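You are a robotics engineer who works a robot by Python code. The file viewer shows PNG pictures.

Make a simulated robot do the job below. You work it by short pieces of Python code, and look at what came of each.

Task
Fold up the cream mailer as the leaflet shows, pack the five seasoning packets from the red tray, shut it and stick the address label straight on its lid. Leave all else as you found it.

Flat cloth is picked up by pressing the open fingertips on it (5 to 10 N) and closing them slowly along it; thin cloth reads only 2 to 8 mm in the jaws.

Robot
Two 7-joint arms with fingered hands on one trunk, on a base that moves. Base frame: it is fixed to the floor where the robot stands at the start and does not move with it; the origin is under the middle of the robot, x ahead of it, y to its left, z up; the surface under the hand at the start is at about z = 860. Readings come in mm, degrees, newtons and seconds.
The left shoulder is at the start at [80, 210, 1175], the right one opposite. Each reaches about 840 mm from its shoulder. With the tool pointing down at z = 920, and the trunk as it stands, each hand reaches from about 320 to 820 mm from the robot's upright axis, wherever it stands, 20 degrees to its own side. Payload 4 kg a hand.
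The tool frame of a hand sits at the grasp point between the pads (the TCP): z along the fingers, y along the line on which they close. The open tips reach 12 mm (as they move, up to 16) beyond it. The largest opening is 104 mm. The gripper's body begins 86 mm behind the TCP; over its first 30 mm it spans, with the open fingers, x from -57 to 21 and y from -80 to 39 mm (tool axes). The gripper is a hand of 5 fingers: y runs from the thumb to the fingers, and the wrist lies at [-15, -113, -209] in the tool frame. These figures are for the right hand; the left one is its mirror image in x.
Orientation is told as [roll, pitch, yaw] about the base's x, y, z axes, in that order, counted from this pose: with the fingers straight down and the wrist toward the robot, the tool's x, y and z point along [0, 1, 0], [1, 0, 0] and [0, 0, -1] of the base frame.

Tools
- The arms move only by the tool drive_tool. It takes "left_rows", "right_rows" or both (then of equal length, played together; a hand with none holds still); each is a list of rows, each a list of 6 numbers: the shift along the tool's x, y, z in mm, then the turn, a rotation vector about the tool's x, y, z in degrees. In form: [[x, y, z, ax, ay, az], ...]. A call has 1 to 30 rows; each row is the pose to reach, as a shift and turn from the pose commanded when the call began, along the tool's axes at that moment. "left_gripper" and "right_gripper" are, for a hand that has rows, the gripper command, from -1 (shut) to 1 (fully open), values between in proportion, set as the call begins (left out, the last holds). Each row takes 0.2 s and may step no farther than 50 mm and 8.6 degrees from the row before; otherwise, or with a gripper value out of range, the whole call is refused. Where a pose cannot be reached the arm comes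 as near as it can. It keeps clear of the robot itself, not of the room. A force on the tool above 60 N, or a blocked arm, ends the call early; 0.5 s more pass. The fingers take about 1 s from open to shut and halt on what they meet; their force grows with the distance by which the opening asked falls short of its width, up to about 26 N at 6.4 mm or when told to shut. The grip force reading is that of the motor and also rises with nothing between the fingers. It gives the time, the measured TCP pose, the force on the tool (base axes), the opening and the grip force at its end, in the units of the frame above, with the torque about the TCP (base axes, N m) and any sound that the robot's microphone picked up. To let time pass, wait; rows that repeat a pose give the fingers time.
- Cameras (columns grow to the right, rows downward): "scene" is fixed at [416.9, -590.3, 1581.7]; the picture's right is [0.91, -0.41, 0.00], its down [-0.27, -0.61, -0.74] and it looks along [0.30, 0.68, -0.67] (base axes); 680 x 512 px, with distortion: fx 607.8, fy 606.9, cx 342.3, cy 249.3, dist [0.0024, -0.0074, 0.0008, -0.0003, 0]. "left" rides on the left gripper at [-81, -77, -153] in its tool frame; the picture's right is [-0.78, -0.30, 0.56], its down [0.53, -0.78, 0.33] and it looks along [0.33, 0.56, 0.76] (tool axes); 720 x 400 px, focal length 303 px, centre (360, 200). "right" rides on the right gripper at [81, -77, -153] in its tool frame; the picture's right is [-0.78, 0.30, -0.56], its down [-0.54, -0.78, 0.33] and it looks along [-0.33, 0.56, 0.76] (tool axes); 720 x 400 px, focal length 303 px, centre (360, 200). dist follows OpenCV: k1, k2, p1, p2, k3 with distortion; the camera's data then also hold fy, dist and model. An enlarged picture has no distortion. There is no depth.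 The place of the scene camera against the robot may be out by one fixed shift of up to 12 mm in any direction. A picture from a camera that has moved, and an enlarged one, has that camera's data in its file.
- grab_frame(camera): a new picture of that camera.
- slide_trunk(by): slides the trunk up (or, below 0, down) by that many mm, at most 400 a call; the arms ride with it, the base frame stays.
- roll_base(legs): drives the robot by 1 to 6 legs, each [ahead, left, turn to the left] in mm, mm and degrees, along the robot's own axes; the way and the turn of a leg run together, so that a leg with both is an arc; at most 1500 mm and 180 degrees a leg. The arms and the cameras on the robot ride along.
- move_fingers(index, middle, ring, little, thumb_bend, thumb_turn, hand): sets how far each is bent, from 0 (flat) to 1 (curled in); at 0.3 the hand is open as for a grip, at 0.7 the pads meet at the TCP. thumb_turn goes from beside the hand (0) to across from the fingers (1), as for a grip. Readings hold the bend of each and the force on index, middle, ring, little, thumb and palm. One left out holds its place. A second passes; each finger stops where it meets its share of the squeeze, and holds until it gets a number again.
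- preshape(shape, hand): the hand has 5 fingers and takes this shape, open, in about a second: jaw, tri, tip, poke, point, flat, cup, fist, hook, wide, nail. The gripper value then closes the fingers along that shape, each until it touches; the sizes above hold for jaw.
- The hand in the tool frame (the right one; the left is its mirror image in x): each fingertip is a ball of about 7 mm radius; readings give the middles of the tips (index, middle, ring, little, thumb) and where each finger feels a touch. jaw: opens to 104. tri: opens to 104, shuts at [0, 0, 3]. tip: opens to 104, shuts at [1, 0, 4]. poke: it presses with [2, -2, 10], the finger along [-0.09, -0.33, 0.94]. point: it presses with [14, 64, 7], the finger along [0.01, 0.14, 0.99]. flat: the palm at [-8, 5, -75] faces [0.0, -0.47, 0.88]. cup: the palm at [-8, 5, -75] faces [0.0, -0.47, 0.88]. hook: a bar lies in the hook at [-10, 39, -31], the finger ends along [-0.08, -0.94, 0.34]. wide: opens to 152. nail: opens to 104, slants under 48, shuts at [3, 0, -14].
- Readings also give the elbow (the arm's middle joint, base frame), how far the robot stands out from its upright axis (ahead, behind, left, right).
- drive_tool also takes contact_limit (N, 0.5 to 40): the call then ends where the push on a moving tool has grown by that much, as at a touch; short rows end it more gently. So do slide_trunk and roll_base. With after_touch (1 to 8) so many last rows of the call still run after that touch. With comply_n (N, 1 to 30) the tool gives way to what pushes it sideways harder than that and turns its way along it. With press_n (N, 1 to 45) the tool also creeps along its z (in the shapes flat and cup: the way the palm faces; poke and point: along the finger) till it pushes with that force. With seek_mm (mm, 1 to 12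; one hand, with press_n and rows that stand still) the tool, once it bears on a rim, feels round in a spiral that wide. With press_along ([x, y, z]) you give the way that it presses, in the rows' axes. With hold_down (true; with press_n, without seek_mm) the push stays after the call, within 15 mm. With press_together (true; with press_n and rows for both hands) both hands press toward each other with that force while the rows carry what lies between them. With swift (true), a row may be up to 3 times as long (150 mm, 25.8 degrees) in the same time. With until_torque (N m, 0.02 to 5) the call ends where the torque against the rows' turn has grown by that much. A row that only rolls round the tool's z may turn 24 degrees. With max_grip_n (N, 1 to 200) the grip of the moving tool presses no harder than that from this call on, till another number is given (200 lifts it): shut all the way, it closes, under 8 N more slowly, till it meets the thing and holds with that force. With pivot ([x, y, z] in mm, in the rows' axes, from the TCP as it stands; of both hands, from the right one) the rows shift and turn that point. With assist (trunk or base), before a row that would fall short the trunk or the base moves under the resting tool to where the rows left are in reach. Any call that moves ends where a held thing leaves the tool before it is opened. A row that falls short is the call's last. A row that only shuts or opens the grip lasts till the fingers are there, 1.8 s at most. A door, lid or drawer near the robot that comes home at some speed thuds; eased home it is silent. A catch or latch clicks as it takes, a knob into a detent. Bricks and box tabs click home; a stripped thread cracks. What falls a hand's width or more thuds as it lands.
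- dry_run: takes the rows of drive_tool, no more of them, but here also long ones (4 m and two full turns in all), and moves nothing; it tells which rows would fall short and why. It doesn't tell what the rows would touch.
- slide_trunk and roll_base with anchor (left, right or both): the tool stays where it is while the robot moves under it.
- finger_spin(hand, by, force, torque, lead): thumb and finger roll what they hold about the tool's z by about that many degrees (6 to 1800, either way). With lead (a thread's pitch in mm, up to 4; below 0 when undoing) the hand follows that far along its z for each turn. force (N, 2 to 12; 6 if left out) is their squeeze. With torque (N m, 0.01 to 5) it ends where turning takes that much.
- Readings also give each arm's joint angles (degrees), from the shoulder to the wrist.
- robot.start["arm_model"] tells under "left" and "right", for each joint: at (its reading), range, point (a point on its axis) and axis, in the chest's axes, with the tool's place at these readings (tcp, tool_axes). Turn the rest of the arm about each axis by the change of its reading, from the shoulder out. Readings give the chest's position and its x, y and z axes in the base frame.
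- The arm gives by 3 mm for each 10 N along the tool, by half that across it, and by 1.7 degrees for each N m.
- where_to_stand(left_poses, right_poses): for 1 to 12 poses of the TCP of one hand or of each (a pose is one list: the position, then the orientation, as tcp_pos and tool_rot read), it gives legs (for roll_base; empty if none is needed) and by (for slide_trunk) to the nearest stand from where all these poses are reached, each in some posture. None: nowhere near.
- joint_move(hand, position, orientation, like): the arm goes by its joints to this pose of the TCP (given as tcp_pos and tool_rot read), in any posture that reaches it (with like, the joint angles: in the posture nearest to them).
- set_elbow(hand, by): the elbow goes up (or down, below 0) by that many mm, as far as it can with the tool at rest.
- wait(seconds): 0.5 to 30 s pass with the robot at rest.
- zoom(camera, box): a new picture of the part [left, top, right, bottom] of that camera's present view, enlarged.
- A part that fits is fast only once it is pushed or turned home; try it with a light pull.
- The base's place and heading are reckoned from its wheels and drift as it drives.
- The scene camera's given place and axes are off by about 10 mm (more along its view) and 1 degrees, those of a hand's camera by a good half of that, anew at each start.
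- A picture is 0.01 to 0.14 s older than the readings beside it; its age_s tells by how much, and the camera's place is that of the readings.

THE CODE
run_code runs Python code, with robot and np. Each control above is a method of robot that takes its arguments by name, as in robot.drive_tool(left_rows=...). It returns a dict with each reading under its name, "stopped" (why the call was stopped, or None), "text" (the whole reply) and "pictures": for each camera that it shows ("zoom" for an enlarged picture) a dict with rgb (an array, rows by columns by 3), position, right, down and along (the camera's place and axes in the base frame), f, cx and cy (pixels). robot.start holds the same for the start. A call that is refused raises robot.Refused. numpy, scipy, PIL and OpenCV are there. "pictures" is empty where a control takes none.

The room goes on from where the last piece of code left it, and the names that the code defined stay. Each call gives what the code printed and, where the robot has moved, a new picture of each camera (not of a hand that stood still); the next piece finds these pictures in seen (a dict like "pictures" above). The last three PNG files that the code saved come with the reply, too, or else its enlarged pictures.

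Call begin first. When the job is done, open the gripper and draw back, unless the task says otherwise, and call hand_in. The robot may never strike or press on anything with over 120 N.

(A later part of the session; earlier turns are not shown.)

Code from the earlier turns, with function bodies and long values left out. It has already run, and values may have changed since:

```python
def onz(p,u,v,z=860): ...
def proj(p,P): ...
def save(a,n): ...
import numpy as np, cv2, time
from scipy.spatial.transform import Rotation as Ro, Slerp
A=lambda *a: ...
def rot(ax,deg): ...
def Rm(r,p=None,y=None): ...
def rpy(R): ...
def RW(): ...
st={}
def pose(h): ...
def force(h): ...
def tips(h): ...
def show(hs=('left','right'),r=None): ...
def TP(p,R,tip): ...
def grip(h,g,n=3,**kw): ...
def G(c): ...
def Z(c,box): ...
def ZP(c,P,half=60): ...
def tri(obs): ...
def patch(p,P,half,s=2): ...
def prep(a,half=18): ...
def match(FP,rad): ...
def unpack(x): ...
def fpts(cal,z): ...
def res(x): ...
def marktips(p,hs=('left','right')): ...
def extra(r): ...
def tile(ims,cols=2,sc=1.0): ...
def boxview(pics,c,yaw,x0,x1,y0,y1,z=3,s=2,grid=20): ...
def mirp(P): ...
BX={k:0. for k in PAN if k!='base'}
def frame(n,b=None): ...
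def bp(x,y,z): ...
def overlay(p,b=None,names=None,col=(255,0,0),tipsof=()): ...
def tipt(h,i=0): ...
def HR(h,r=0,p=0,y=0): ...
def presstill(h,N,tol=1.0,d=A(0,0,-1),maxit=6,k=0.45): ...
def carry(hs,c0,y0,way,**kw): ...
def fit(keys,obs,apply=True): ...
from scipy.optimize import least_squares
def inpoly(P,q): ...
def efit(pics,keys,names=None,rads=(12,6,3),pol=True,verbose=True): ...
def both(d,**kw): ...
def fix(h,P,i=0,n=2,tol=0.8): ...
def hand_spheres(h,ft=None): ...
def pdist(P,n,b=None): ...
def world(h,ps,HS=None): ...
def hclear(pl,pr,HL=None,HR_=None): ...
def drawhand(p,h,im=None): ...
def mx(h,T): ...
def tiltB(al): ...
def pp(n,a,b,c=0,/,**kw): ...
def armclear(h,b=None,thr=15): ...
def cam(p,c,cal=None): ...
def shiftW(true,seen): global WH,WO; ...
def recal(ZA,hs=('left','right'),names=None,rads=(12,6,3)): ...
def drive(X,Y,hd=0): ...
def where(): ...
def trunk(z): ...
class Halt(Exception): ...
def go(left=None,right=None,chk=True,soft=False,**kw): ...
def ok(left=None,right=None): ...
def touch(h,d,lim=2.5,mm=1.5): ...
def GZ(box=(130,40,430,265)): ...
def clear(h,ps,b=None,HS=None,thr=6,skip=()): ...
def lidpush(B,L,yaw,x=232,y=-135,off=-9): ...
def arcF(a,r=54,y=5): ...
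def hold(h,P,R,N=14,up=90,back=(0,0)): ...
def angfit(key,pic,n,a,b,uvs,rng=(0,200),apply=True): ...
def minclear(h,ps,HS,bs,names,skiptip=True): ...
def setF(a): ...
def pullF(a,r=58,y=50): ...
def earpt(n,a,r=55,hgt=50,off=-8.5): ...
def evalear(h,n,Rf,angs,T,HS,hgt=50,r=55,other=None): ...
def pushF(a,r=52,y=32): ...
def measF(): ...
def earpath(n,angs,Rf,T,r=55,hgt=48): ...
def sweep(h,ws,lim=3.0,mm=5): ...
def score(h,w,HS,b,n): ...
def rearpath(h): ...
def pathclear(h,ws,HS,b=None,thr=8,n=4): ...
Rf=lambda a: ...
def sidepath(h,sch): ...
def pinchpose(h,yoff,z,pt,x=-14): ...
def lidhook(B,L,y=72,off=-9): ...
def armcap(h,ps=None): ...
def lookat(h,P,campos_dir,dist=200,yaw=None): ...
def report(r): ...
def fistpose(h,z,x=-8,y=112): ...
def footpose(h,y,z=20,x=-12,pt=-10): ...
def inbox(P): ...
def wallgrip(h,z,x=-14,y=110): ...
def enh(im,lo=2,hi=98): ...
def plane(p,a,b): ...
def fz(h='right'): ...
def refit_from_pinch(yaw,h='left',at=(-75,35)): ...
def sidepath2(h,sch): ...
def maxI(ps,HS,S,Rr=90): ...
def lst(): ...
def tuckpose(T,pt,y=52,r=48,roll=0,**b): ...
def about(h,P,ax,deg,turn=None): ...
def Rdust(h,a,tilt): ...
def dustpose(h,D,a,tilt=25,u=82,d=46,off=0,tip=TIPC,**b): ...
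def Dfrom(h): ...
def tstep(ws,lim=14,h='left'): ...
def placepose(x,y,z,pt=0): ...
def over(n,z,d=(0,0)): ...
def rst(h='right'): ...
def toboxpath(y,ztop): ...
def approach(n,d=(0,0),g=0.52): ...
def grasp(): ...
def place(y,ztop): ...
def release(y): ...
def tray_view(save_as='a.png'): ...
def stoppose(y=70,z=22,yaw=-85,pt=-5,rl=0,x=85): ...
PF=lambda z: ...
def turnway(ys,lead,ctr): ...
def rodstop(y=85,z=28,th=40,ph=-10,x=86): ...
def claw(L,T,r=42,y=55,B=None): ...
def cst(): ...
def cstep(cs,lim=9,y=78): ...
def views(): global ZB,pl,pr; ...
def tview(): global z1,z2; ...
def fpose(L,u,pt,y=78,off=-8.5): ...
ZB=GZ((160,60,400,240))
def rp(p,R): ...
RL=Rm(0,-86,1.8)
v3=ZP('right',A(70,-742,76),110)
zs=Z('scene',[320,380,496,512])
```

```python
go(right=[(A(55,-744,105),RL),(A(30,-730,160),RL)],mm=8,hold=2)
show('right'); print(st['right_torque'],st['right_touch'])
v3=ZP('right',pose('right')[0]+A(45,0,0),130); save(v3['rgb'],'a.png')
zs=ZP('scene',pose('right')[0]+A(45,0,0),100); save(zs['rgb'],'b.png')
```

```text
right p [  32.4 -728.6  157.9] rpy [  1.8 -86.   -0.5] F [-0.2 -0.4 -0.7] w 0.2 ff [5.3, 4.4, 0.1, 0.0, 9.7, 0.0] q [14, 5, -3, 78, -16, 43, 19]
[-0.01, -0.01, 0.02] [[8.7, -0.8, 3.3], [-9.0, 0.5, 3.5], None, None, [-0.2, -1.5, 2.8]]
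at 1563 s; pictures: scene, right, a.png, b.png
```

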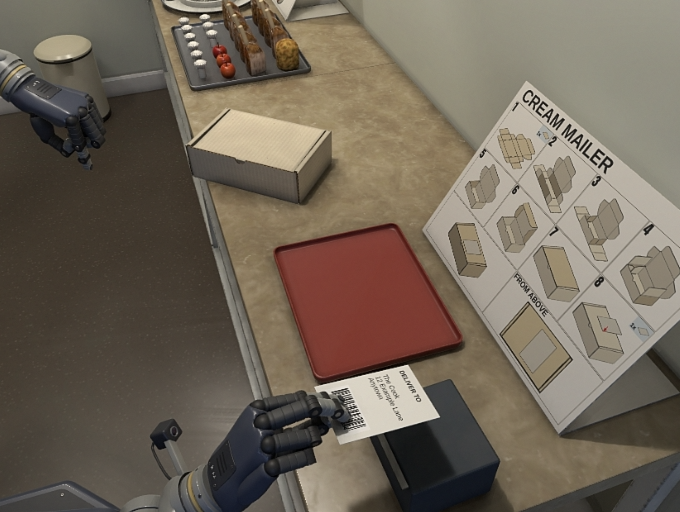

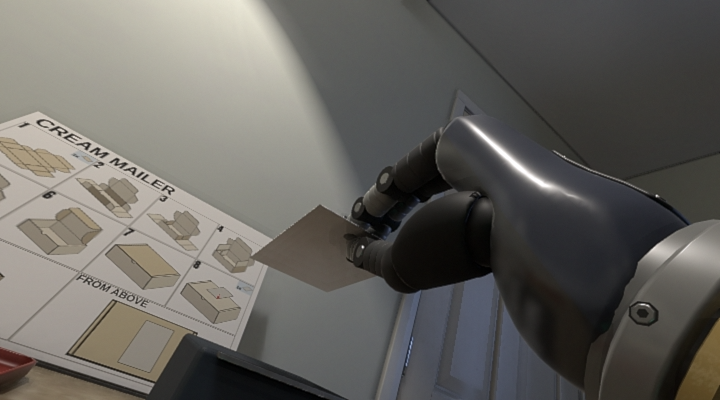

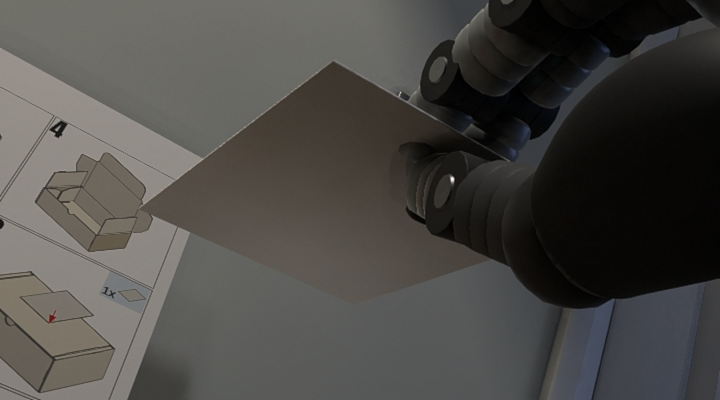

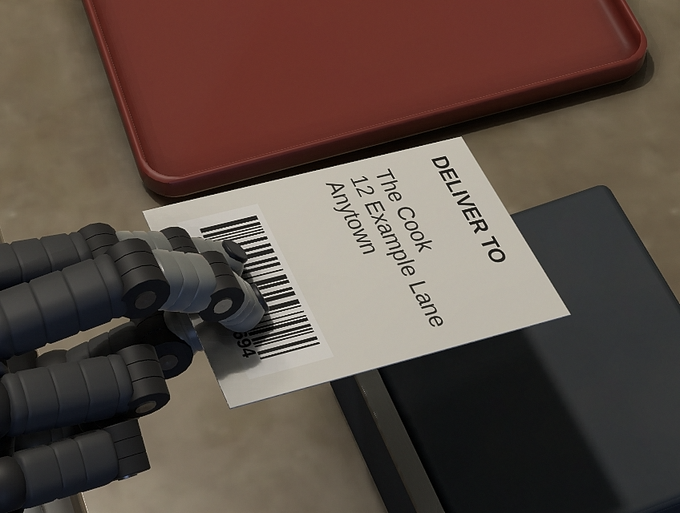

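```python
LCN=np.array([(-57,38,0),(57,38,0),(57,-38,0),(-57,-38,0)],float)
def lfit(obs,p0,R0,verbose=True):
    def mk(v): return p0+v[:3], R0@Ro.from_rotvec(np.radians(v[3:])).as_matrix()
    def f(v):
        p,R=mk(v); e=[]
        for pic,i,u,w in obs:
            P=p+R@LCN[i]; e+=list((proj(pic,P)-A(u,w))*((P-pic['position'])@pic['along'])/pic['f'])
        return np.array(e+list(v*0.01))
    s=least_squares(f,np.zeros(6)); p,R=mk(s.x)
    if verbose: print('label',p,'xyz-euler',Ro.from_matrix(R).as_euler('xyz',degrees=True),'res',s.fun[:-6].round(1))
    return p,R
pT,RT=pose('right')
o1=[(v3,0,334,61),(v3,1,139,208),(v3,2,355,304)]
o2=[(zs,0,144,211),(zs,1,460,137),(zs,2,570,315),(zs,3,230,408)]
for o in (o1,o2,o1+o2):
    p,R=lfit(o,pT+A(48,0,-3),np.eye(3)); print('  in tool',RT.T@(p-pT),Ro.from_matrix(Rm(0,-90,0)@RT.T@R).as_euler('xyz',degrees=True))
go(right=(A(-10,-730,210),RL),left=(A(-170,-190,240),Rm(0,-15,-35)),mm=12)
drive(-560,-120)
drive(-480,-120)
show()
```

```text
label [  76.1 -726.3  152.5] xyz-euler [-3.7  8.2  2. ] res [-0.  0.  0.  0. -0. -0.]
  in tool [ 1.4 -2.3 44. ] [-3.9  4.2  0.7]
label [  83.3 -726.5  148.5] xyz-euler [-3.2  8.5  2.4] res [-0.2  0.   0.2  0.  -0.2 -0.   0.2 -0. ]
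  in tool [ 1.  -5.8 51.5] [-3.4  4.5  1.1]
label [  82.  -728.8  153.9] xyz-euler [-3.4  8.7  2.4] res [ 0.8  1.4  1.2  0.9 -0.6  0.6 -1.  -0.9  0.2 -0.9  0.1 -0.6 -0.4 -0.6]
  in tool [-1.3 -0.5 49.7] [-3.6  4.7  1. ]
robot W [-557.6 -125.1] -1.0 chest z 381
robot W [-480.  -115.2] -1.0 chest z 381
left p [-89.2 170.2 242. ] rpy [  0.1 -15.  -34.7] F [-0.5 -0.7 -0.9] w 0.0 ff [0.1, 0.0, 0.1, 0.1, 0.0, 0.1] q [85, 48, -45, 122, 84, -94, -18]
right p [  68.4 -370.3  210.3] rpy [  1.1 -86.1   0.9] F [ 0.1 -0.1 -0.5] w 0.2 ff [5.2, 4.2, 0.1, 0.0, 9.3, 0.0] q [16, -3, -2, 95, -25, 35, 30]
at 1570 s; pictures: scene, right, left
```

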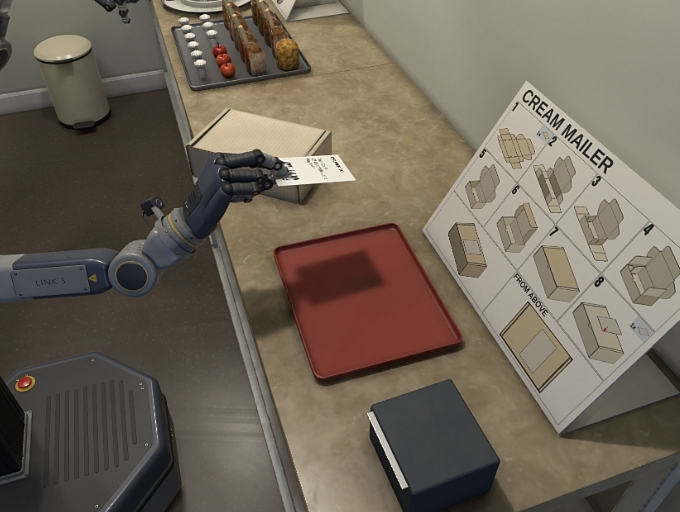

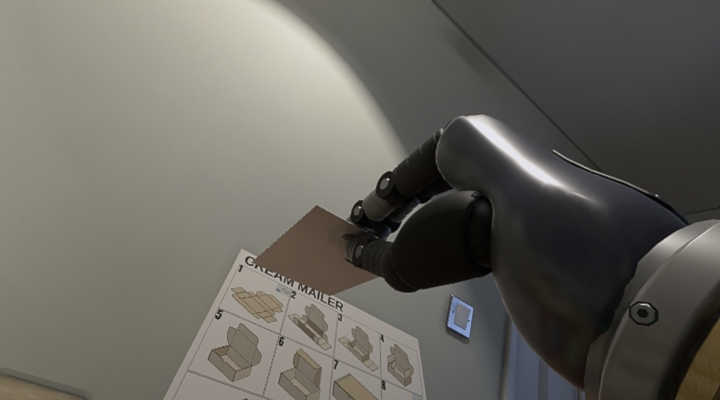

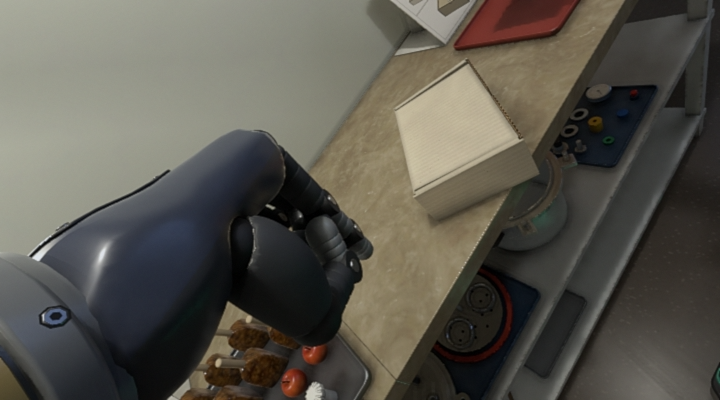

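```python
fit(['x','y','yaw'],[(ZB,'Sr',-75.5,-116.5,397,410),(ZB,'Sr',-75.5,-187.5,391,321),(ZB,'Sr',75.5,-187.5,486,203),(ZB,'Sr',75.5,-116.5,487,290),(ZB,'Sl',75.5,187.5,189,137),(ZB,'Sl',-75.5,116.5,92,331)])
BS={k:BX[k] for k in('x','y','yaw')}
pl=ZP('left',bp(0,0,50),160)
NM=['Sl','Sr','L','F','Rl','Rr']
save(pl['rgb'],'a.png'); save(overlay(pl,names=NM),'b.png'); save(overlay(ZB,names=NM),'c.png')
```

```text
{'x': 101.6, 'y': -63.1, 'yaw': 48.9} res mm [-0.3, 0.6, -0.1, 1.0, -0.5, -0.6, -0.1, -1.5, 0.5, 0.1, 0.5, 0.3]
at 1570 s; pictures: a.png, b.png, c.png
```

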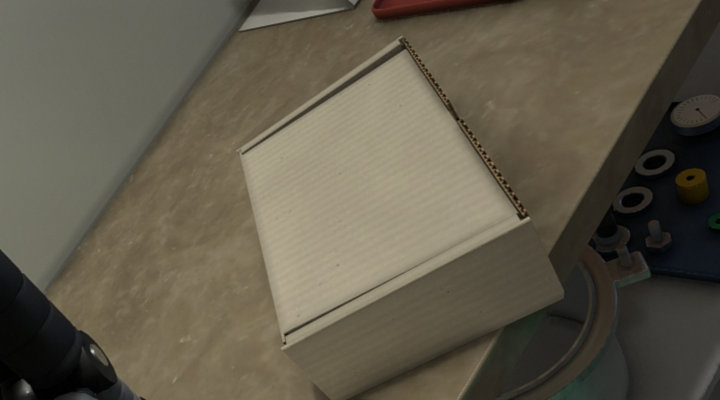

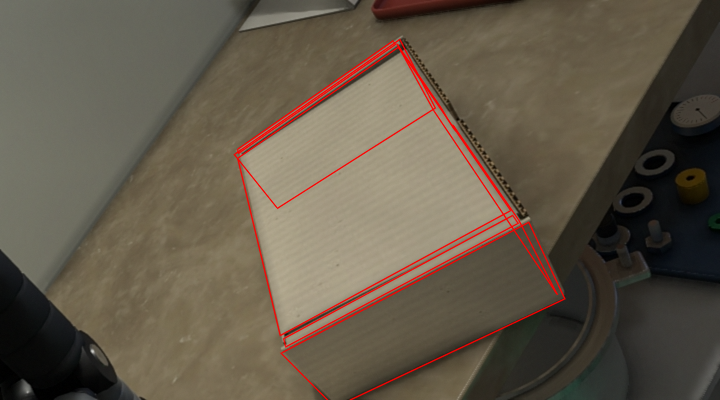

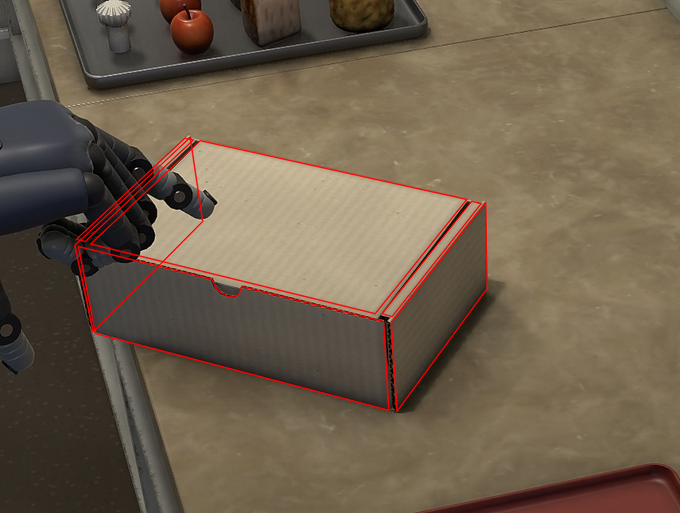

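```python
v3=Z('right',[220,180,420,320]); save(enh(v3['rgb']),'a.png')
LT=(A(0.5,-4,47.5), Rm(0,-90,0).T@Ro.from_euler('xyz',[-3.6,6,0.9],degrees=True).as_matrix())
def labpose(x,y,z,tilt,yaw=0,roll=0):
    "far-edge middle at box (x,y,z)"
    R=rot('z',BX['yaw']+yaw)@rot('y',tilt)@rot('x',roll); return bp(x,y,z)-R@A(57,0,0),R
def toolfor(lp):
    R=lp[1]@LT[1].T; return lp[0]-R@LT[0],R
for t in (12,15,18,21,25):
    ps=toolfor(labpose(57,-19,73.5,t)); print(t,inbox(ps[0]),rpy(ps[1]),clear('right',ps,thr=25))
ps=toolfor(labpose(57,-19,130,18))
print(ok(right=[ps,toolfor(labpose(57,-19,73.5,18)),toolfor(labpose(0,-19,73.5,18))]))
```

```text
12 [-45.6 -18.7  94.3] [ 29.5 -83.   17.9] {'F': ('thm', -5), 'L': ('thm', -9), 'T': ('thm', -7), 'table': ('wrist', -10)}
15 [-44.3 -18.7  99.7] [ 20.3 -80.3  27. ] {'F': ('thm', -1), 'L': ('thm', -2), 'T': ('thm', 0), 'table': ('wrist', 2)}
18 [-42.8 -18.7 104.9] [ 15.1 -77.5  32.1] {'F': ('thm', 5), 'L': ('thm', 5), 'T': ('thm', 6), 'table': ('wrist', 16)}
21 [-41.1 -18.7 110.1] [ 11.9 -74.6  35.3] {'F': ('thm', 12), 'L': ('thm', 11), 'T': ('thm', 13)}
25 [-38.3 -18.7 116.9] [  9.  -70.7  38. ] {'F': ('thm', 21), 'L': ('thm', 20), 'T': ('thm', 22)}
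ok
at 1570 s; pictures: scene, a.png
```

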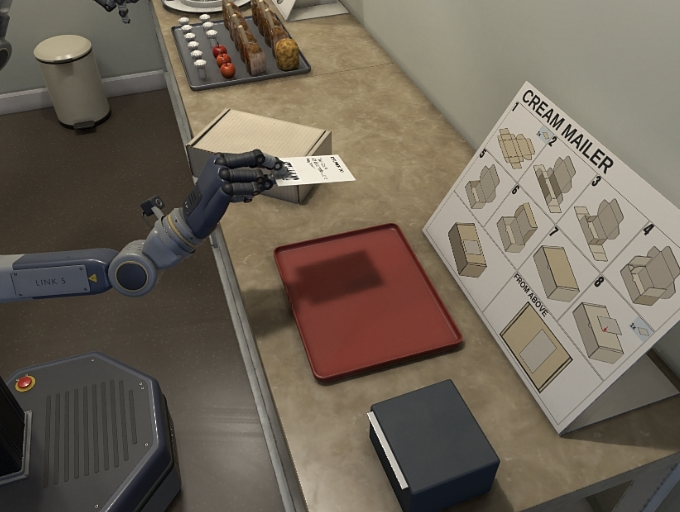

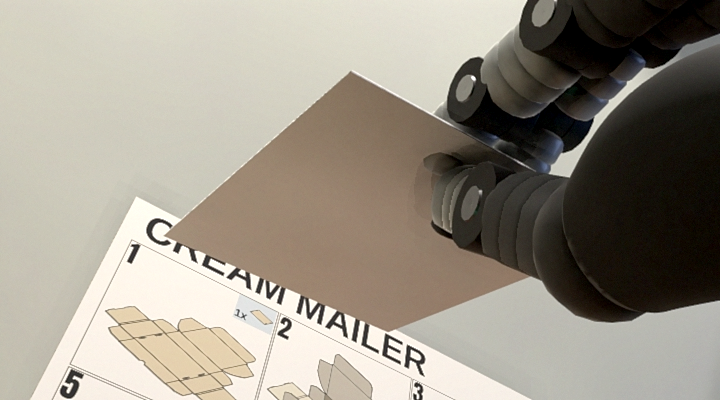

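```python
ps=toolfor(labpose(57,-19,140,24))
print(pathclear('right',[pose('right'),ps],hand_spheres('right'),thr=30))
go(right=[(ps[0]+A(0,0,20),ps[1]),toolfor(labpose(57,-19,95,24))],mm=15,deg=4,hold=2)
RP=Rm(0,-19,BX['yaw']-90); POK=A(-2,-2,10)
pL=TP(bp(55,45,150),RP,POK); print(hclear(pL,pose('right')),ok(left=pL))
go(left=pL,hold=2)
show(); print(st['right_touch'])
pl=ZP('left',bp(0,-19,80),170); save(pl['rgb'],'a.png')
ZB=GZ((180,80,350,208)); save(ZB['rgb'],'b.png')
v3=Z('right',[170,170,420,340]); save(v3['rgb'],'c.png')
```

```text
{}
('f0p', 'f0m', 84) ok
left p [101.8  12.6 157.6] rpy [  0.2 -18.6 -41.2] F [ 0.3  0.5 -0.4] w 0.0 ff [0.0, 0.0, 0.1, 0.0, 0.0, 0.1] q [46, 49, -57, 94, 60, -63, -17]
right p [  89.2 -105.3  137.2] rpy [  9.3 -71.8  37.5] F [-0.7 -0.5 -0.3] w 0.2 ff [4.6, 4.5, 0.0, 0.0, 9.2, 0.1] q [1, 12, -11, 77, -56, 41, 67]
[[9.1, -2.0, 2.8], [-9.6, -1.0, 4.7], None, None, [0.7, -2.9, 3.3]]
at 1578 s; pictures: scene, right, left, a.png, b.png, c.png
```

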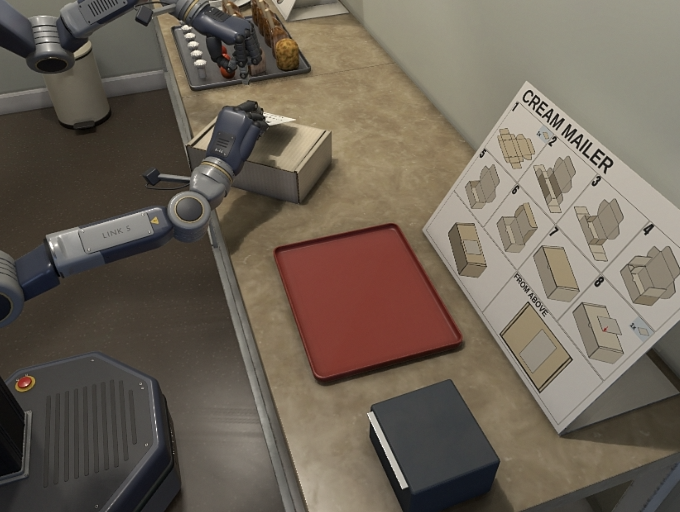

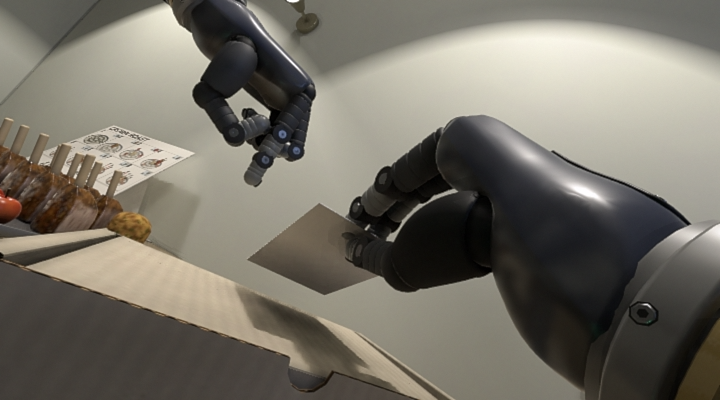

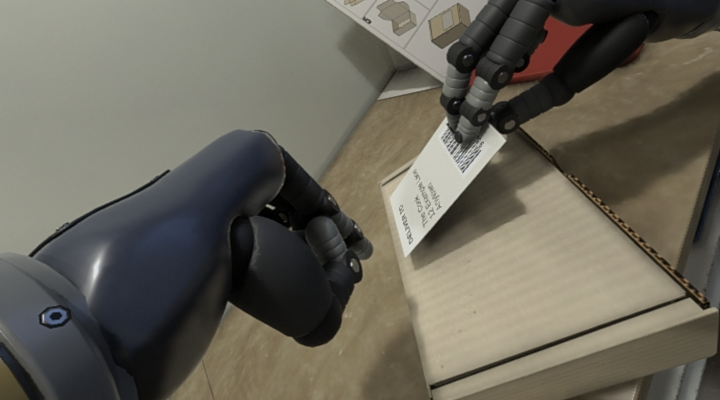

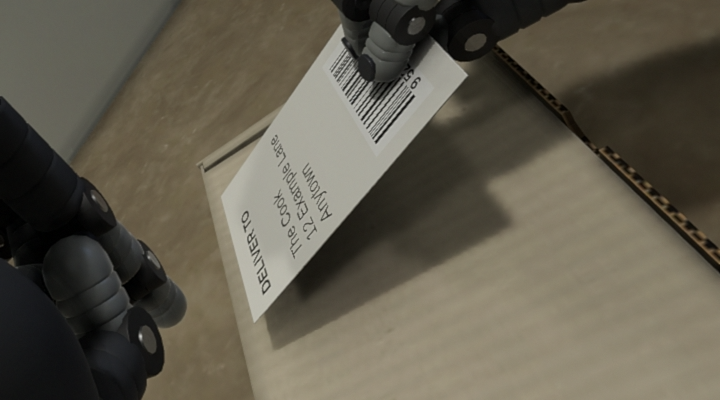

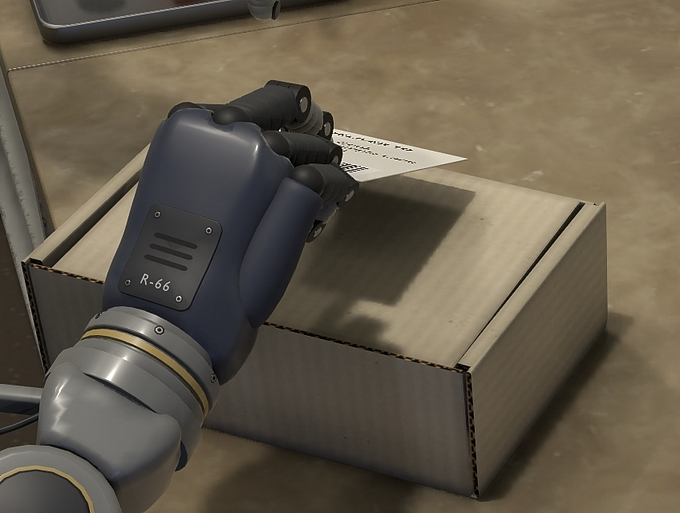

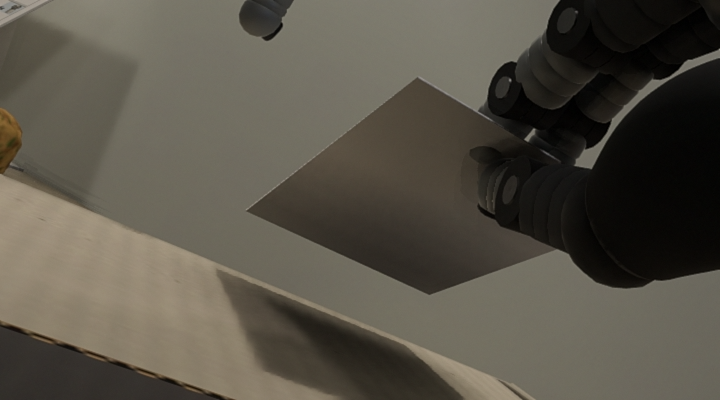

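```python
def relbox(p,R):
    Rb=rot('z',BX['yaw']); e=Ro.from_matrix(Rb.T@R).as_euler('xyz',degrees=True)
    print('   rel roll,tilt,yaw',e,'corners',[inbox(p+R@c).round(1).tolist() for c in LCN])
lp0=labpose(57,-19,95,24)
oL=[(pl,0,467,75),(pl,1,255,321),(pl,2,222,197),(pl,3,340,24)]
oR=[(v3,0,418,77),(v3,1,247,210),(v3,2,430,294)]
oS=[(ZB,2,467,159)]
for o in (oL,oR,oL+oR,oL+oR+oS):
    relbox(*lfit(o,*lp0))
g=G('left'); save(tile([overlay(g,names=NM),overlay(G('right'),names=NM)],cols=1),'a.png')
e1=Z('left',[600,250,720,380]); e2=Z('left',[390,330,510,400])
save(tile([e1['rgb'],e2['rgb']],cols=1),'b.png'); save(overlay(ZB,names=NM),'c.png')
```

```text
label [137.4 -83.5  95.2] xyz-euler [ 0.1 19.1 56.9] res [-4.5  2.6  3.2 -3.  -4.7  6.1  6.  -5.6]
   rel roll,tilt,yaw [ 0.1 19.1  8. ] corners [[-50.4, -10.2, 114.0], [56.3, 4.8, 76.6], [66.8, -70.4, 76.5], [-39.8, -85.5, 113.8]]
label [115.1 -73.6 119.3] xyz-euler [ 0.4 24.1 48.6] res [-0. -0.  0.  0. -0. -0.]
   rel roll,tilt,yaw [ 0.4 24.1 -0.3] corners [[-50.8, 21.2, 142.8], [53.3, 20.7, 96.3], [52.7, -55.3, 95.8], [-51.4, -54.8, 142.3]]
label [119.3 -70.5 116.5] xyz-euler [ 1.3 24.2 50.5] res [ -4.4   1.1  -3.4   2.6  -4.5   3.    7.5 -14.8  -0.1   3.4  -2.5   1.5  -4.4   1.8]
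   rel roll,tilt,yaw [ 1.3 24.2  1.7] corners [[-46.6, 18.3, 140.7], [57.3, 21.4, 93.9], [58.8, -54.6, 92.3], [-45.1, -57.6, 139.1]]
label [118.9 -70.4 116.6] xyz-euler [ 1.4 24.3 50.6] res [ -4.1   1.   -3.2   2.8  -4.3   3.1   7.7 -14.9  -0.1   3.1  -2.7   1.3  -4.7   1.6   1.2  -0.1]
   rel roll,tilt,yaw [ 1.4 24.3  1.7] corners [[-46.8, 18.6, 140.9], [57.1, 21.8, 94.0], [58.6, -54.2, 92.3], [-45.2, -57.4, 139.2]]
at 1578 s; pictures: a.png, b.png, c.png
```

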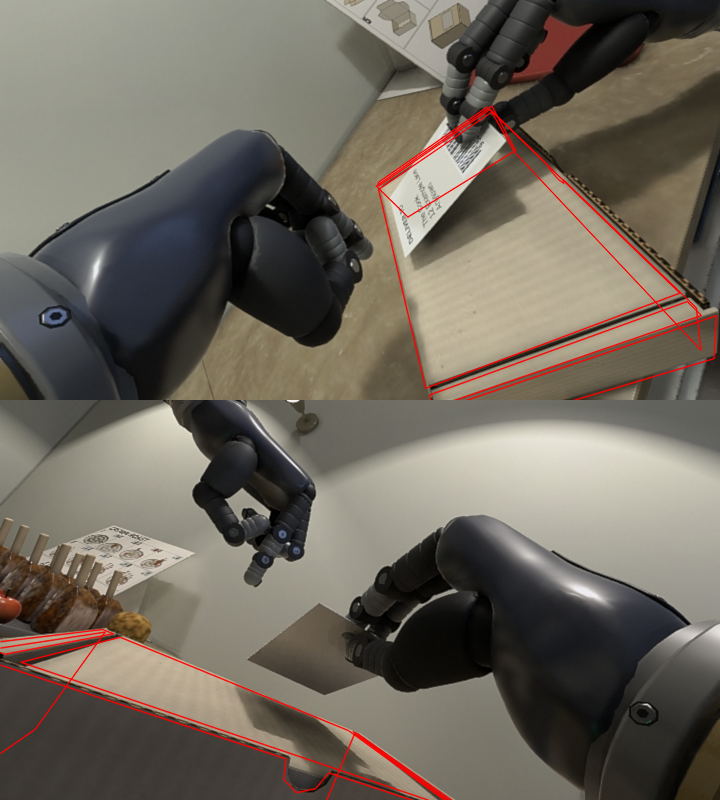

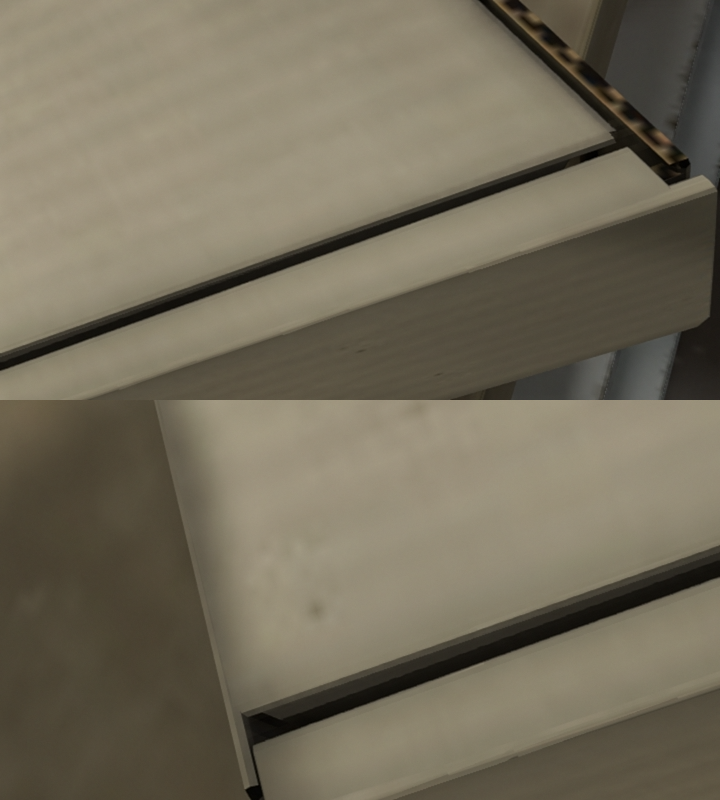

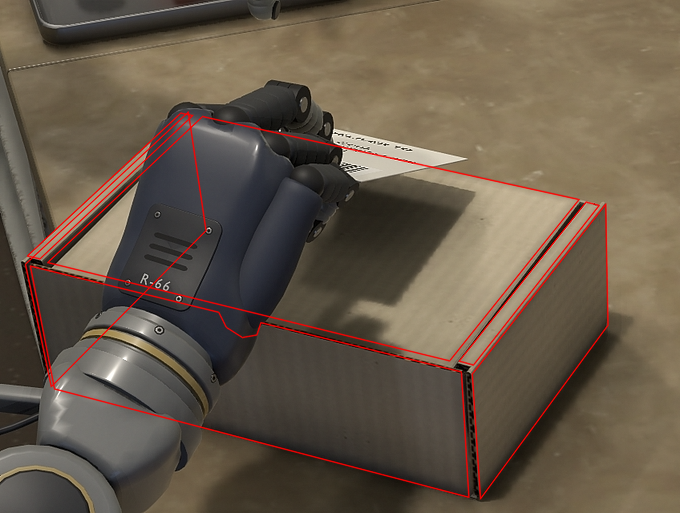

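```python
for o in (oL[:3],oL[:3]+oR,oL[:3]+oR+oS):
    lp=lfit(o,*lp0); relbox(*lp)
fit(['x','y','yaw'],[(e1,'Sl',-75.5,187.5,716,188),(e1,'Sl',-75.5,116.5,709,317),(pl,'Sr',75.5,187.5,197,164),(e2,'Rl',71,194.5,254,344)],apply=False)
# direction of straight edges on the lid plane, seen from the left camera
def ang(p,a,b,z):
    P,Q=inbox(onz(p,*a,z)),inbox(onz(p,*b,z)); d=Q-P; print(P,Q,np.degrees(np.arctan2(d[1],d[0])).round(2))
ang(g,(431,386),(703,272+22),73)
P=inbox(onz(e2,254,344,74));Q=inbox(onz(e1,627,148,74));print(P,Q,np.degrees(np.arctan2(*(P-Q)[[1,0]])))
P=inbox(onz(e2,232,340,73));Q=inbox(onz(pl,204,182,73));print(P,Q,np.degrees(np.arctan2(*(P-Q)[[1,0]])))
```

```text
label [117.3 -74.6 114.6] xyz-euler [ 1.4 23.9 49.6] res [-0. -0. -0.  0. -0. -0.]
   rel roll,tilt,yaw [ 1.4 23.9  0.8] corners [[-50.6, 17.9, 138.5], [53.6, 19.3, 92.3], [53.9, -56.7, 90.7], [-50.3, -58.0, 136.8]]
label [114.6 -73.3 118.6] xyz-euler [ 0.8 24.3 48.8] res [ 0.4 -1.  -0.9 -0.1 -0.8 -1.6 -0.4 -0.  -1.   0.4 -1.1  0.9]
   rel roll,tilt,yaw [ 0.8 24.3 -0.1] corners [[-50.8, 21.6, 142.6], [53.1, 21.5, 95.6], [52.6, -54.5, 94.6], [-51.3, -54.4, 141.6]]
label [115.  -73.2 118.7] xyz-euler [ 0.5 24.3 48.8] res [ 0.1 -1.  -1.  -0.1 -1.3 -1.7 -0.4  0.2 -0.9  0.5 -0.9  0.7 -0.9  0.6]
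   rel roll,tilt,yaw [ 0.5 24.3 -0.1] corners [[-50.6, 21.4, 142.4], [53.3, 21.2, 95.5], [52.9, -54.8, 94.9], [-50.9, -54.6, 141.9]]
{'x': 101.2, 'y': -66.7, 'yaw': 48.6} res mm [-0.1, -0.6, -0.5, 0.4, 221.4, 220.3, -0.1, -0.7]
[ 68.8 105.1  73. ] [-78.2 108.7  73. ] 178.57
[ 68.7 107.7  74. ] [-72.8 108.8  74. ] -0.4412485598421415
[ 71.7 106.2  73. ] [ 69.6 -98.2  73. ] 89.38587298496515
at 1578 s; pictures: none, as the robot has not moved
```

```python
pT,RT=pose('right'); LT=(RT.T@(lp[0]-pT),RT.T@lp[1]); print(LT[0])
BX['yaw']=48.7
t1=toolfor(labpose(56.5,-19,80,23)); t2=toolfor(labpose(56.5,-19,74,23))
print(clear('right',t2,thr=40))
go(right=t1,mm=5,hold=2)
go(right=t2,mm=2,hold=2,contact_limit=2)
show('right'); print(inbox(pose('right')[0]),inbox(t2[0]))
pl=ZP('left',bp(0,-19,80),170); save(pl['rgb'],'a.png')
ZB=GZ((180,80,350,208)); save(ZB['rgb'],'b.png')
v3=Z('right',[170,170,420,340]); save(v3['rgb'],'c.png')
```

```text
[ 2.6 -5.1 44.8]
{'F': ('thm', 17), 'L': ('thm', 15), 'T': ('thm', 17), 'table': ('wrist', 39)}
right p [  92.9 -103.3  113.4] rpy [  9.4 -73.2  37.3] F [ 0.5 -1.  -0.3] w 0.2 ff [4.6, 4.6, 0.1, 0.0, 9.2, 0.0] q [-1, 13, -10, 70, -49, 45, 58]
[-35.9 -19.9 113.4] [-37.5 -20.7 113.9]
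at 1580 s; pictures: scene, right, a.png, b.png, c.png
```

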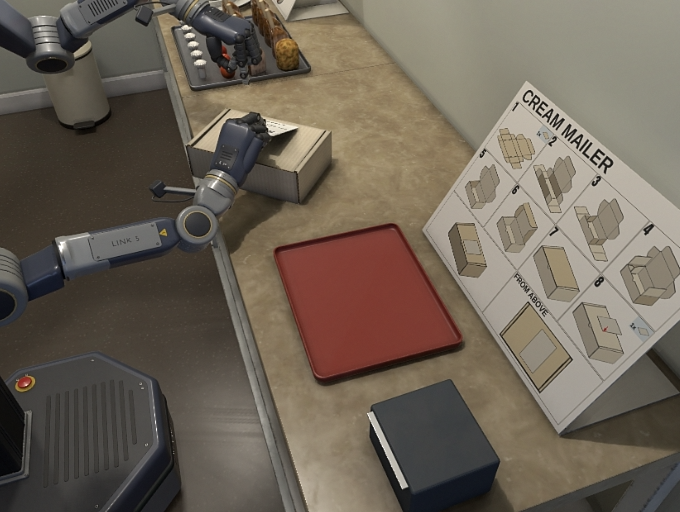

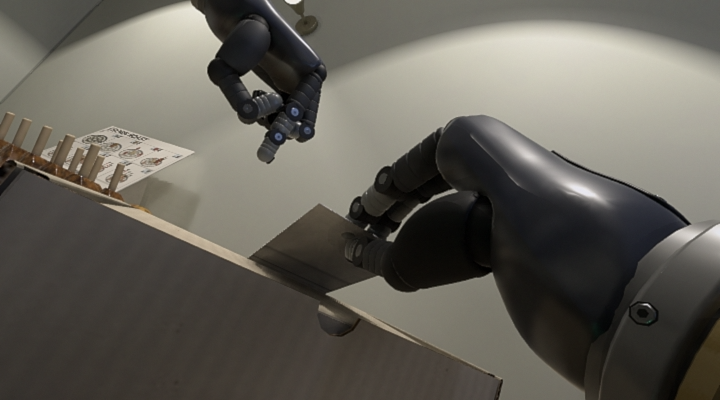

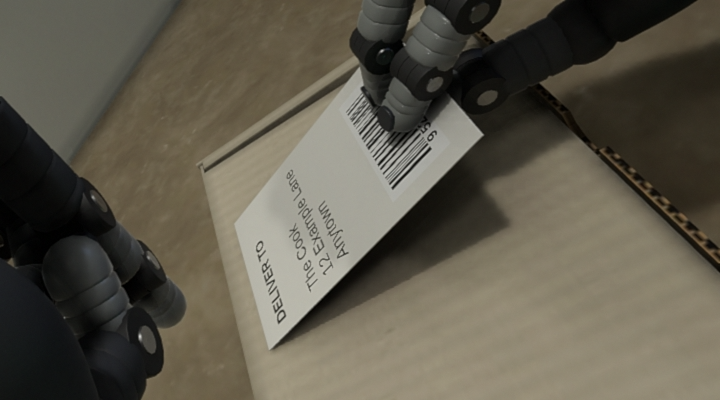

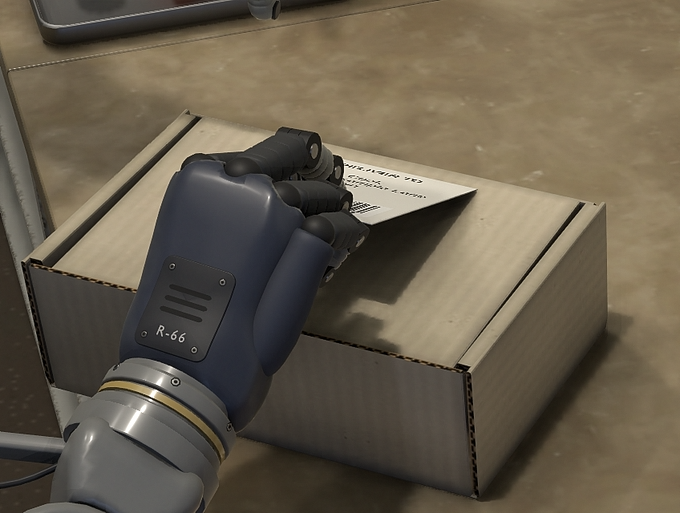

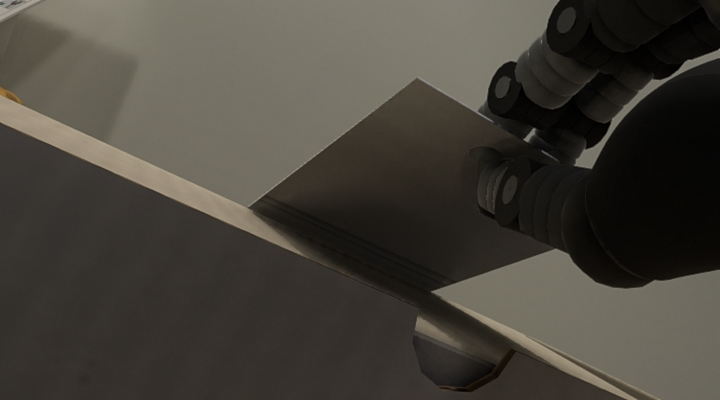

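```python
ang(pl,(270,349),(235,224),73); ang(pl,(254,399),(204,182),73)
print(inbox(onz(ZB,476,188,73)))
lp=lfit([(pl,0,484,135),(pl,1,270,349),(pl,2,235,224),(v3,0,416,78),(v3,1,249,207),(v3,2,431,291),(ZB,2,476,188)],*labpose(57,-19,73,22)); relbox(*lp)
pT,RT=pose('right'); CT=A(0.3,-1.5,3.5); c=pT+RT@CT; print(inbox(c))
E=lp[0]+lp[1]@A(57,0,0); print(inbox(E),np.linalg.norm(c-E))
Yb=rot('z',BX['yaw'])@A(0,1,0)
def lower(dt,dp,c=c,E=E,RT=RT):
    cc=E+rot(Yb,-dt)@(c-E); R=rot(Yb,dp)@RT; return cc-R@CT,R
for dt,dp in((4,0),(8,3),(10,7),(12,10),(13,14),(14,18)):
    ps=lower(dt,dp); print(dt,dp,inbox(ps[0]),clear('right',ps,thr=25))
```

```text
[58.9 19.3 73. ] [ 58.8 -55.3  73. ] -90.05
[70.9 36.3 73. ] [ 69.7 -97.9  73. ] -90.54
[ 64.2 -53.8  73. ]
label [118.9 -70.2  96.1] xyz-euler [-0.3 22.  48.5] res [ 0.2 -0.5 -0.7  0.1 -1.3 -1.3  0.   0.1 -0.8  0.2 -0.5 -0.1 -0.6  1.3]
   rel roll,tilt,yaw [-0.3 22.  -0.2] corners [[-46.7, 20.6, 117.3], [59.0, 20.3, 74.5], [58.9, -55.7, 75.0], [-46.8, -55.4, 117.7]]
[-33.  -19.7 111. ]
[ 59.  -17.7  74.8] 98.84249827285541
4 0 [-38.2 -19.9 106.9] {'F': ('thm', 10), 'L': ('thm', 9), 'T': ('thm', 10)}
8 3 [-40.  -19.9 100.4] {'F': ('thm', 6), 'L': ('thm', 3), 'T': ('thm', 5)}
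10 7 [-40.5 -19.9  97.2] {'F': ('thm', 4), 'L': ('thm', 2), 'T': ('thm', 4)}
12 10 [-41.  -19.9  94. ] {'F': ('thm', 2), 'L': ('thm', 0), 'T': ('thm', 2)}
13 14 [-41.1 -19.9  92.4] {'F': ('thm', 3), 'L': ('thm', 1), 'T': ('thm', 2)}
14 18 [-41.1 -19.9  90.9] {'F': ('thm', 3), 'L': ('thm', 1), 'T': ('thm', 3)}
at 1580 s; pictures: none, as the robot has not moved
```

```python
Xb=rot('z',BX['yaw'])@A(1,0,0)
ws=[(lower(dt,dp)[0]-Xb*s+Yb*0.5,lower(dt,dp)[1]) for dt,dp,s in((0,0,3),(4,2,3.5),(8,7,4))]
r=go(right=ws,mm=2,deg=1.5,hold=2,contact_limit=2)
show('right'); print(inbox(pose('right')[0]),inbox(ws[-1][0]),st['right_touch'])
pl=ZP('left',bp(0,-19,80),170); save(pl['rgb'],'a.png')
ZB=GZ((180,80,350,208)); save(ZB['rgb'],'b.png')
v3=Z('right',[200,180,450,340]); save(enh(v3['rgb']),'c.png')
```

```text
right p [  87.6 -107.4  101.2] rpy [  5.9 -66.2  40.7] F [-0.  -0.7  0.6] w 0.2 ff [4.9, 5.3, 0.0, 0.1, 9.8, 0.0] q [2, 11, -12, 75, -62, 41, 70]
[-42.5 -18.7 101.2] [-43.8 -19.4 100.6] [[8.1, -2.1, 5.2], [-8.5, -1.0, 3.9], None, None, [0.6, -2.4, 2.3]]
at 1583 s; pictures: scene, right, a.png, b.png, c.png
```

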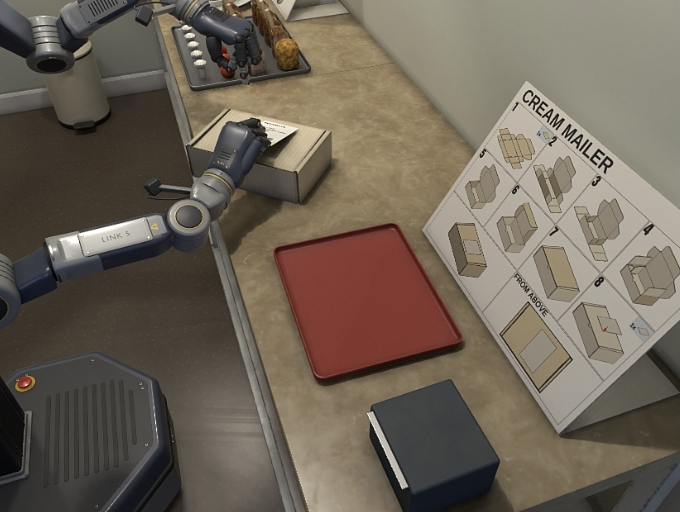

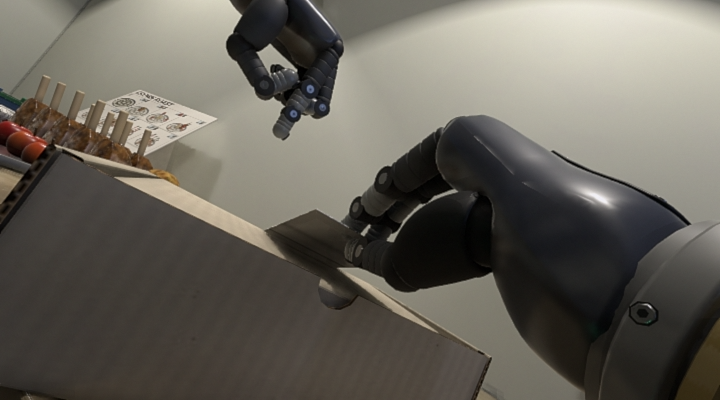

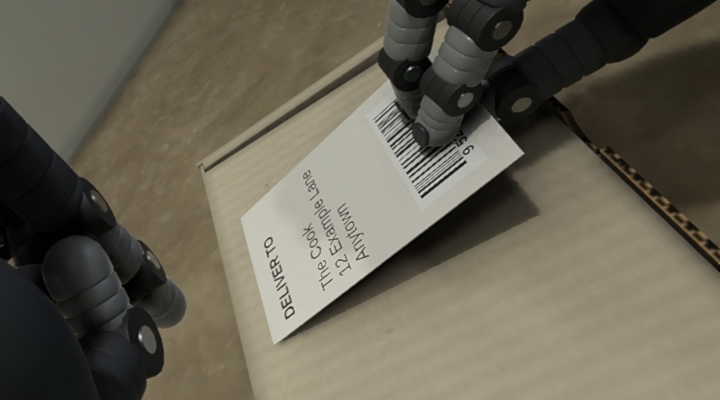

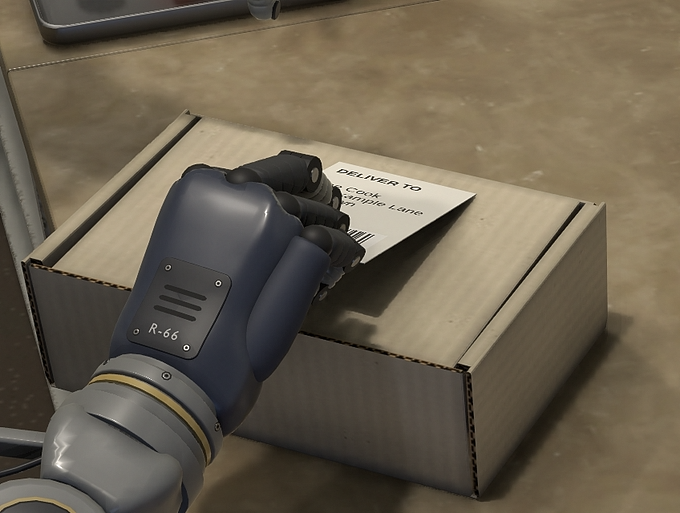

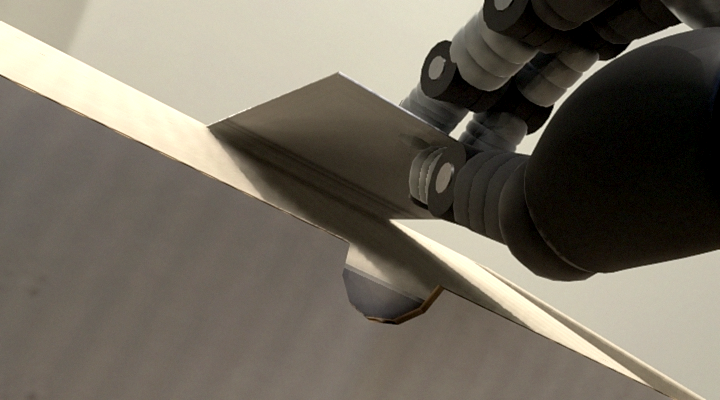

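```python
ang(pl,(275,344),(240,219),73)
ws=[(lower(dt,dp)[0]-Xb*s+Yb*0.0,lower(dt,dp)[1]) for dt,dp,s in((11.5,7.5,5),)]
r=go(right=ws,mm=1.5,deg=1.5,hold=2,contact_limit=2)
show('right'); print(inbox(pose('right')[0]),inbox(ws[-1][0]),st['right_touch'])
pl=ZP('left',bp(0,-19,80),170); save(pl['rgb'],'a.png')
v3=Z('right',[200,180,450,340]); save(enh(v3['rgb']),'c.png')
pL=TP(bp(40,-19,79),RP,POK); print(hclear(pL,pose('right')),clear('left',pL,thr=25), ok(left=pL), st['left_fingertips'])
```

```text
[56.2 18.4 73. ] [ 55.6 -56.5  73. ] -90.49
right p [  85.1 -112.3   95.2] rpy [  6.  -66.2  40.7] F [0.4 0.7 0.3] w 0.2 ff [5.0, 5.3, 0.2, 0.0, 9.9, 0.0] q [3, 10, -12, 75, -61, 42, 69]
[-47.9 -20.   95.2] [-46.  -19.9  94.7] [[9.4, -1.3, 5.2], [-8.3, -1.5, 5.5], None, None, [-0.5, -2.0, 1.8]]
('f0p', 'f1m', 58) {'L': ('tip0', 6)} ok [[-1.9, -0.9, 2.7], [9.1, -4.1, -47.0], [24.5, -6.8, -54.8], [36.4, -9.7, -61.1], [-6.2, -2.9, -40.9]]
at 1585 s; pictures: scene, right, a.png, c.png
```

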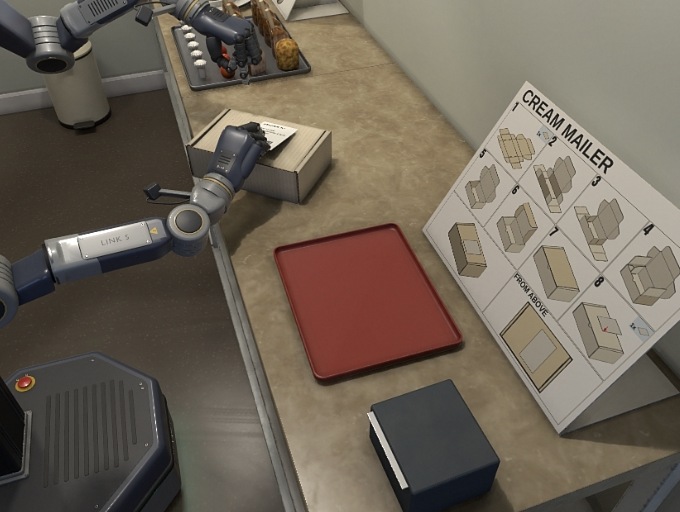

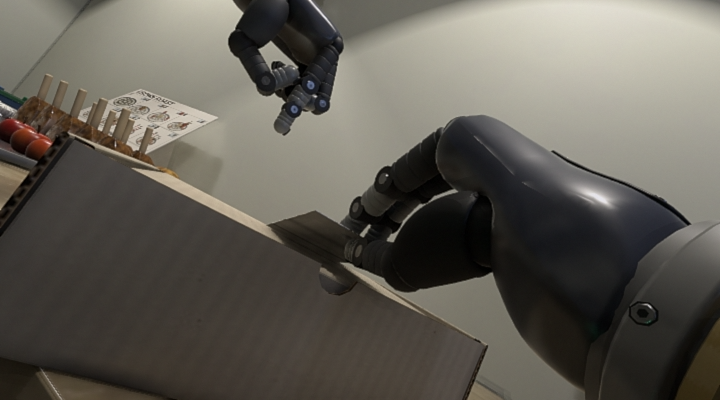

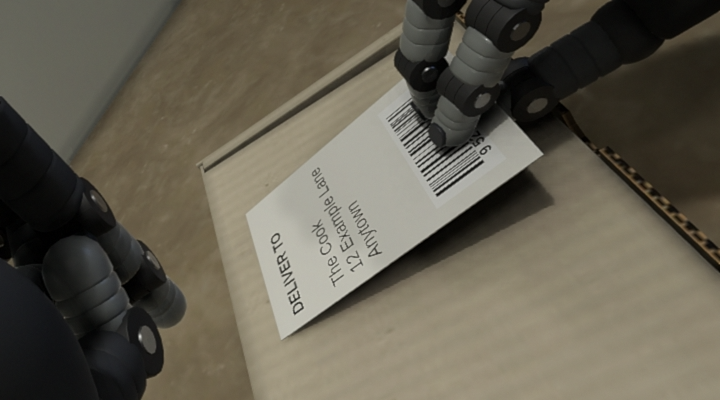

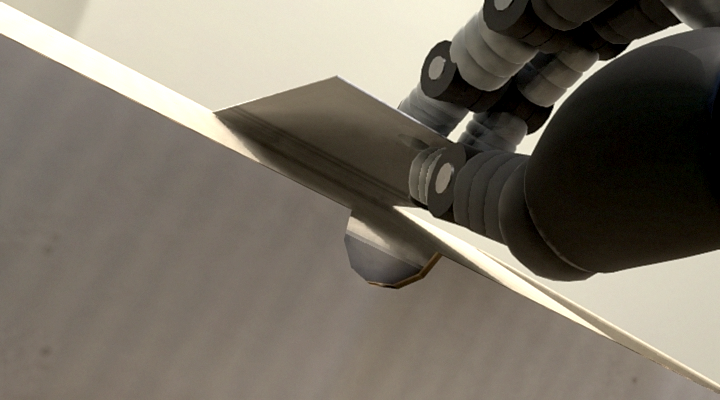

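```python
ang(pl,(281,339),(246,214),73)
go(right=(pose('right')[0]+Xb*1.5+Yb*0.3,pose('right')[1]),hold=2)
show('right'); print(inbox(pose('right')[0]))
pl=ZP('left',bp(0,-19,80),170); save(pl['rgb'],'a.png')
```

```text
[53.1 17.6 73. ] [ 51.8 -57.3  73. ] -91.02
right p [  85.4 -111.5   95.7] rpy [  6.  -66.2  40.6] F [-0.6 -0.1  0.5] w 0.2 ff [4.9, 5.4, 0.1, 0.1, 9.9, 0.0] q [3, 11, -12, 74, -61, 42, 69]
[-47.  -19.7  95.7]
at 1585 s; pictures: scene, a.png
```

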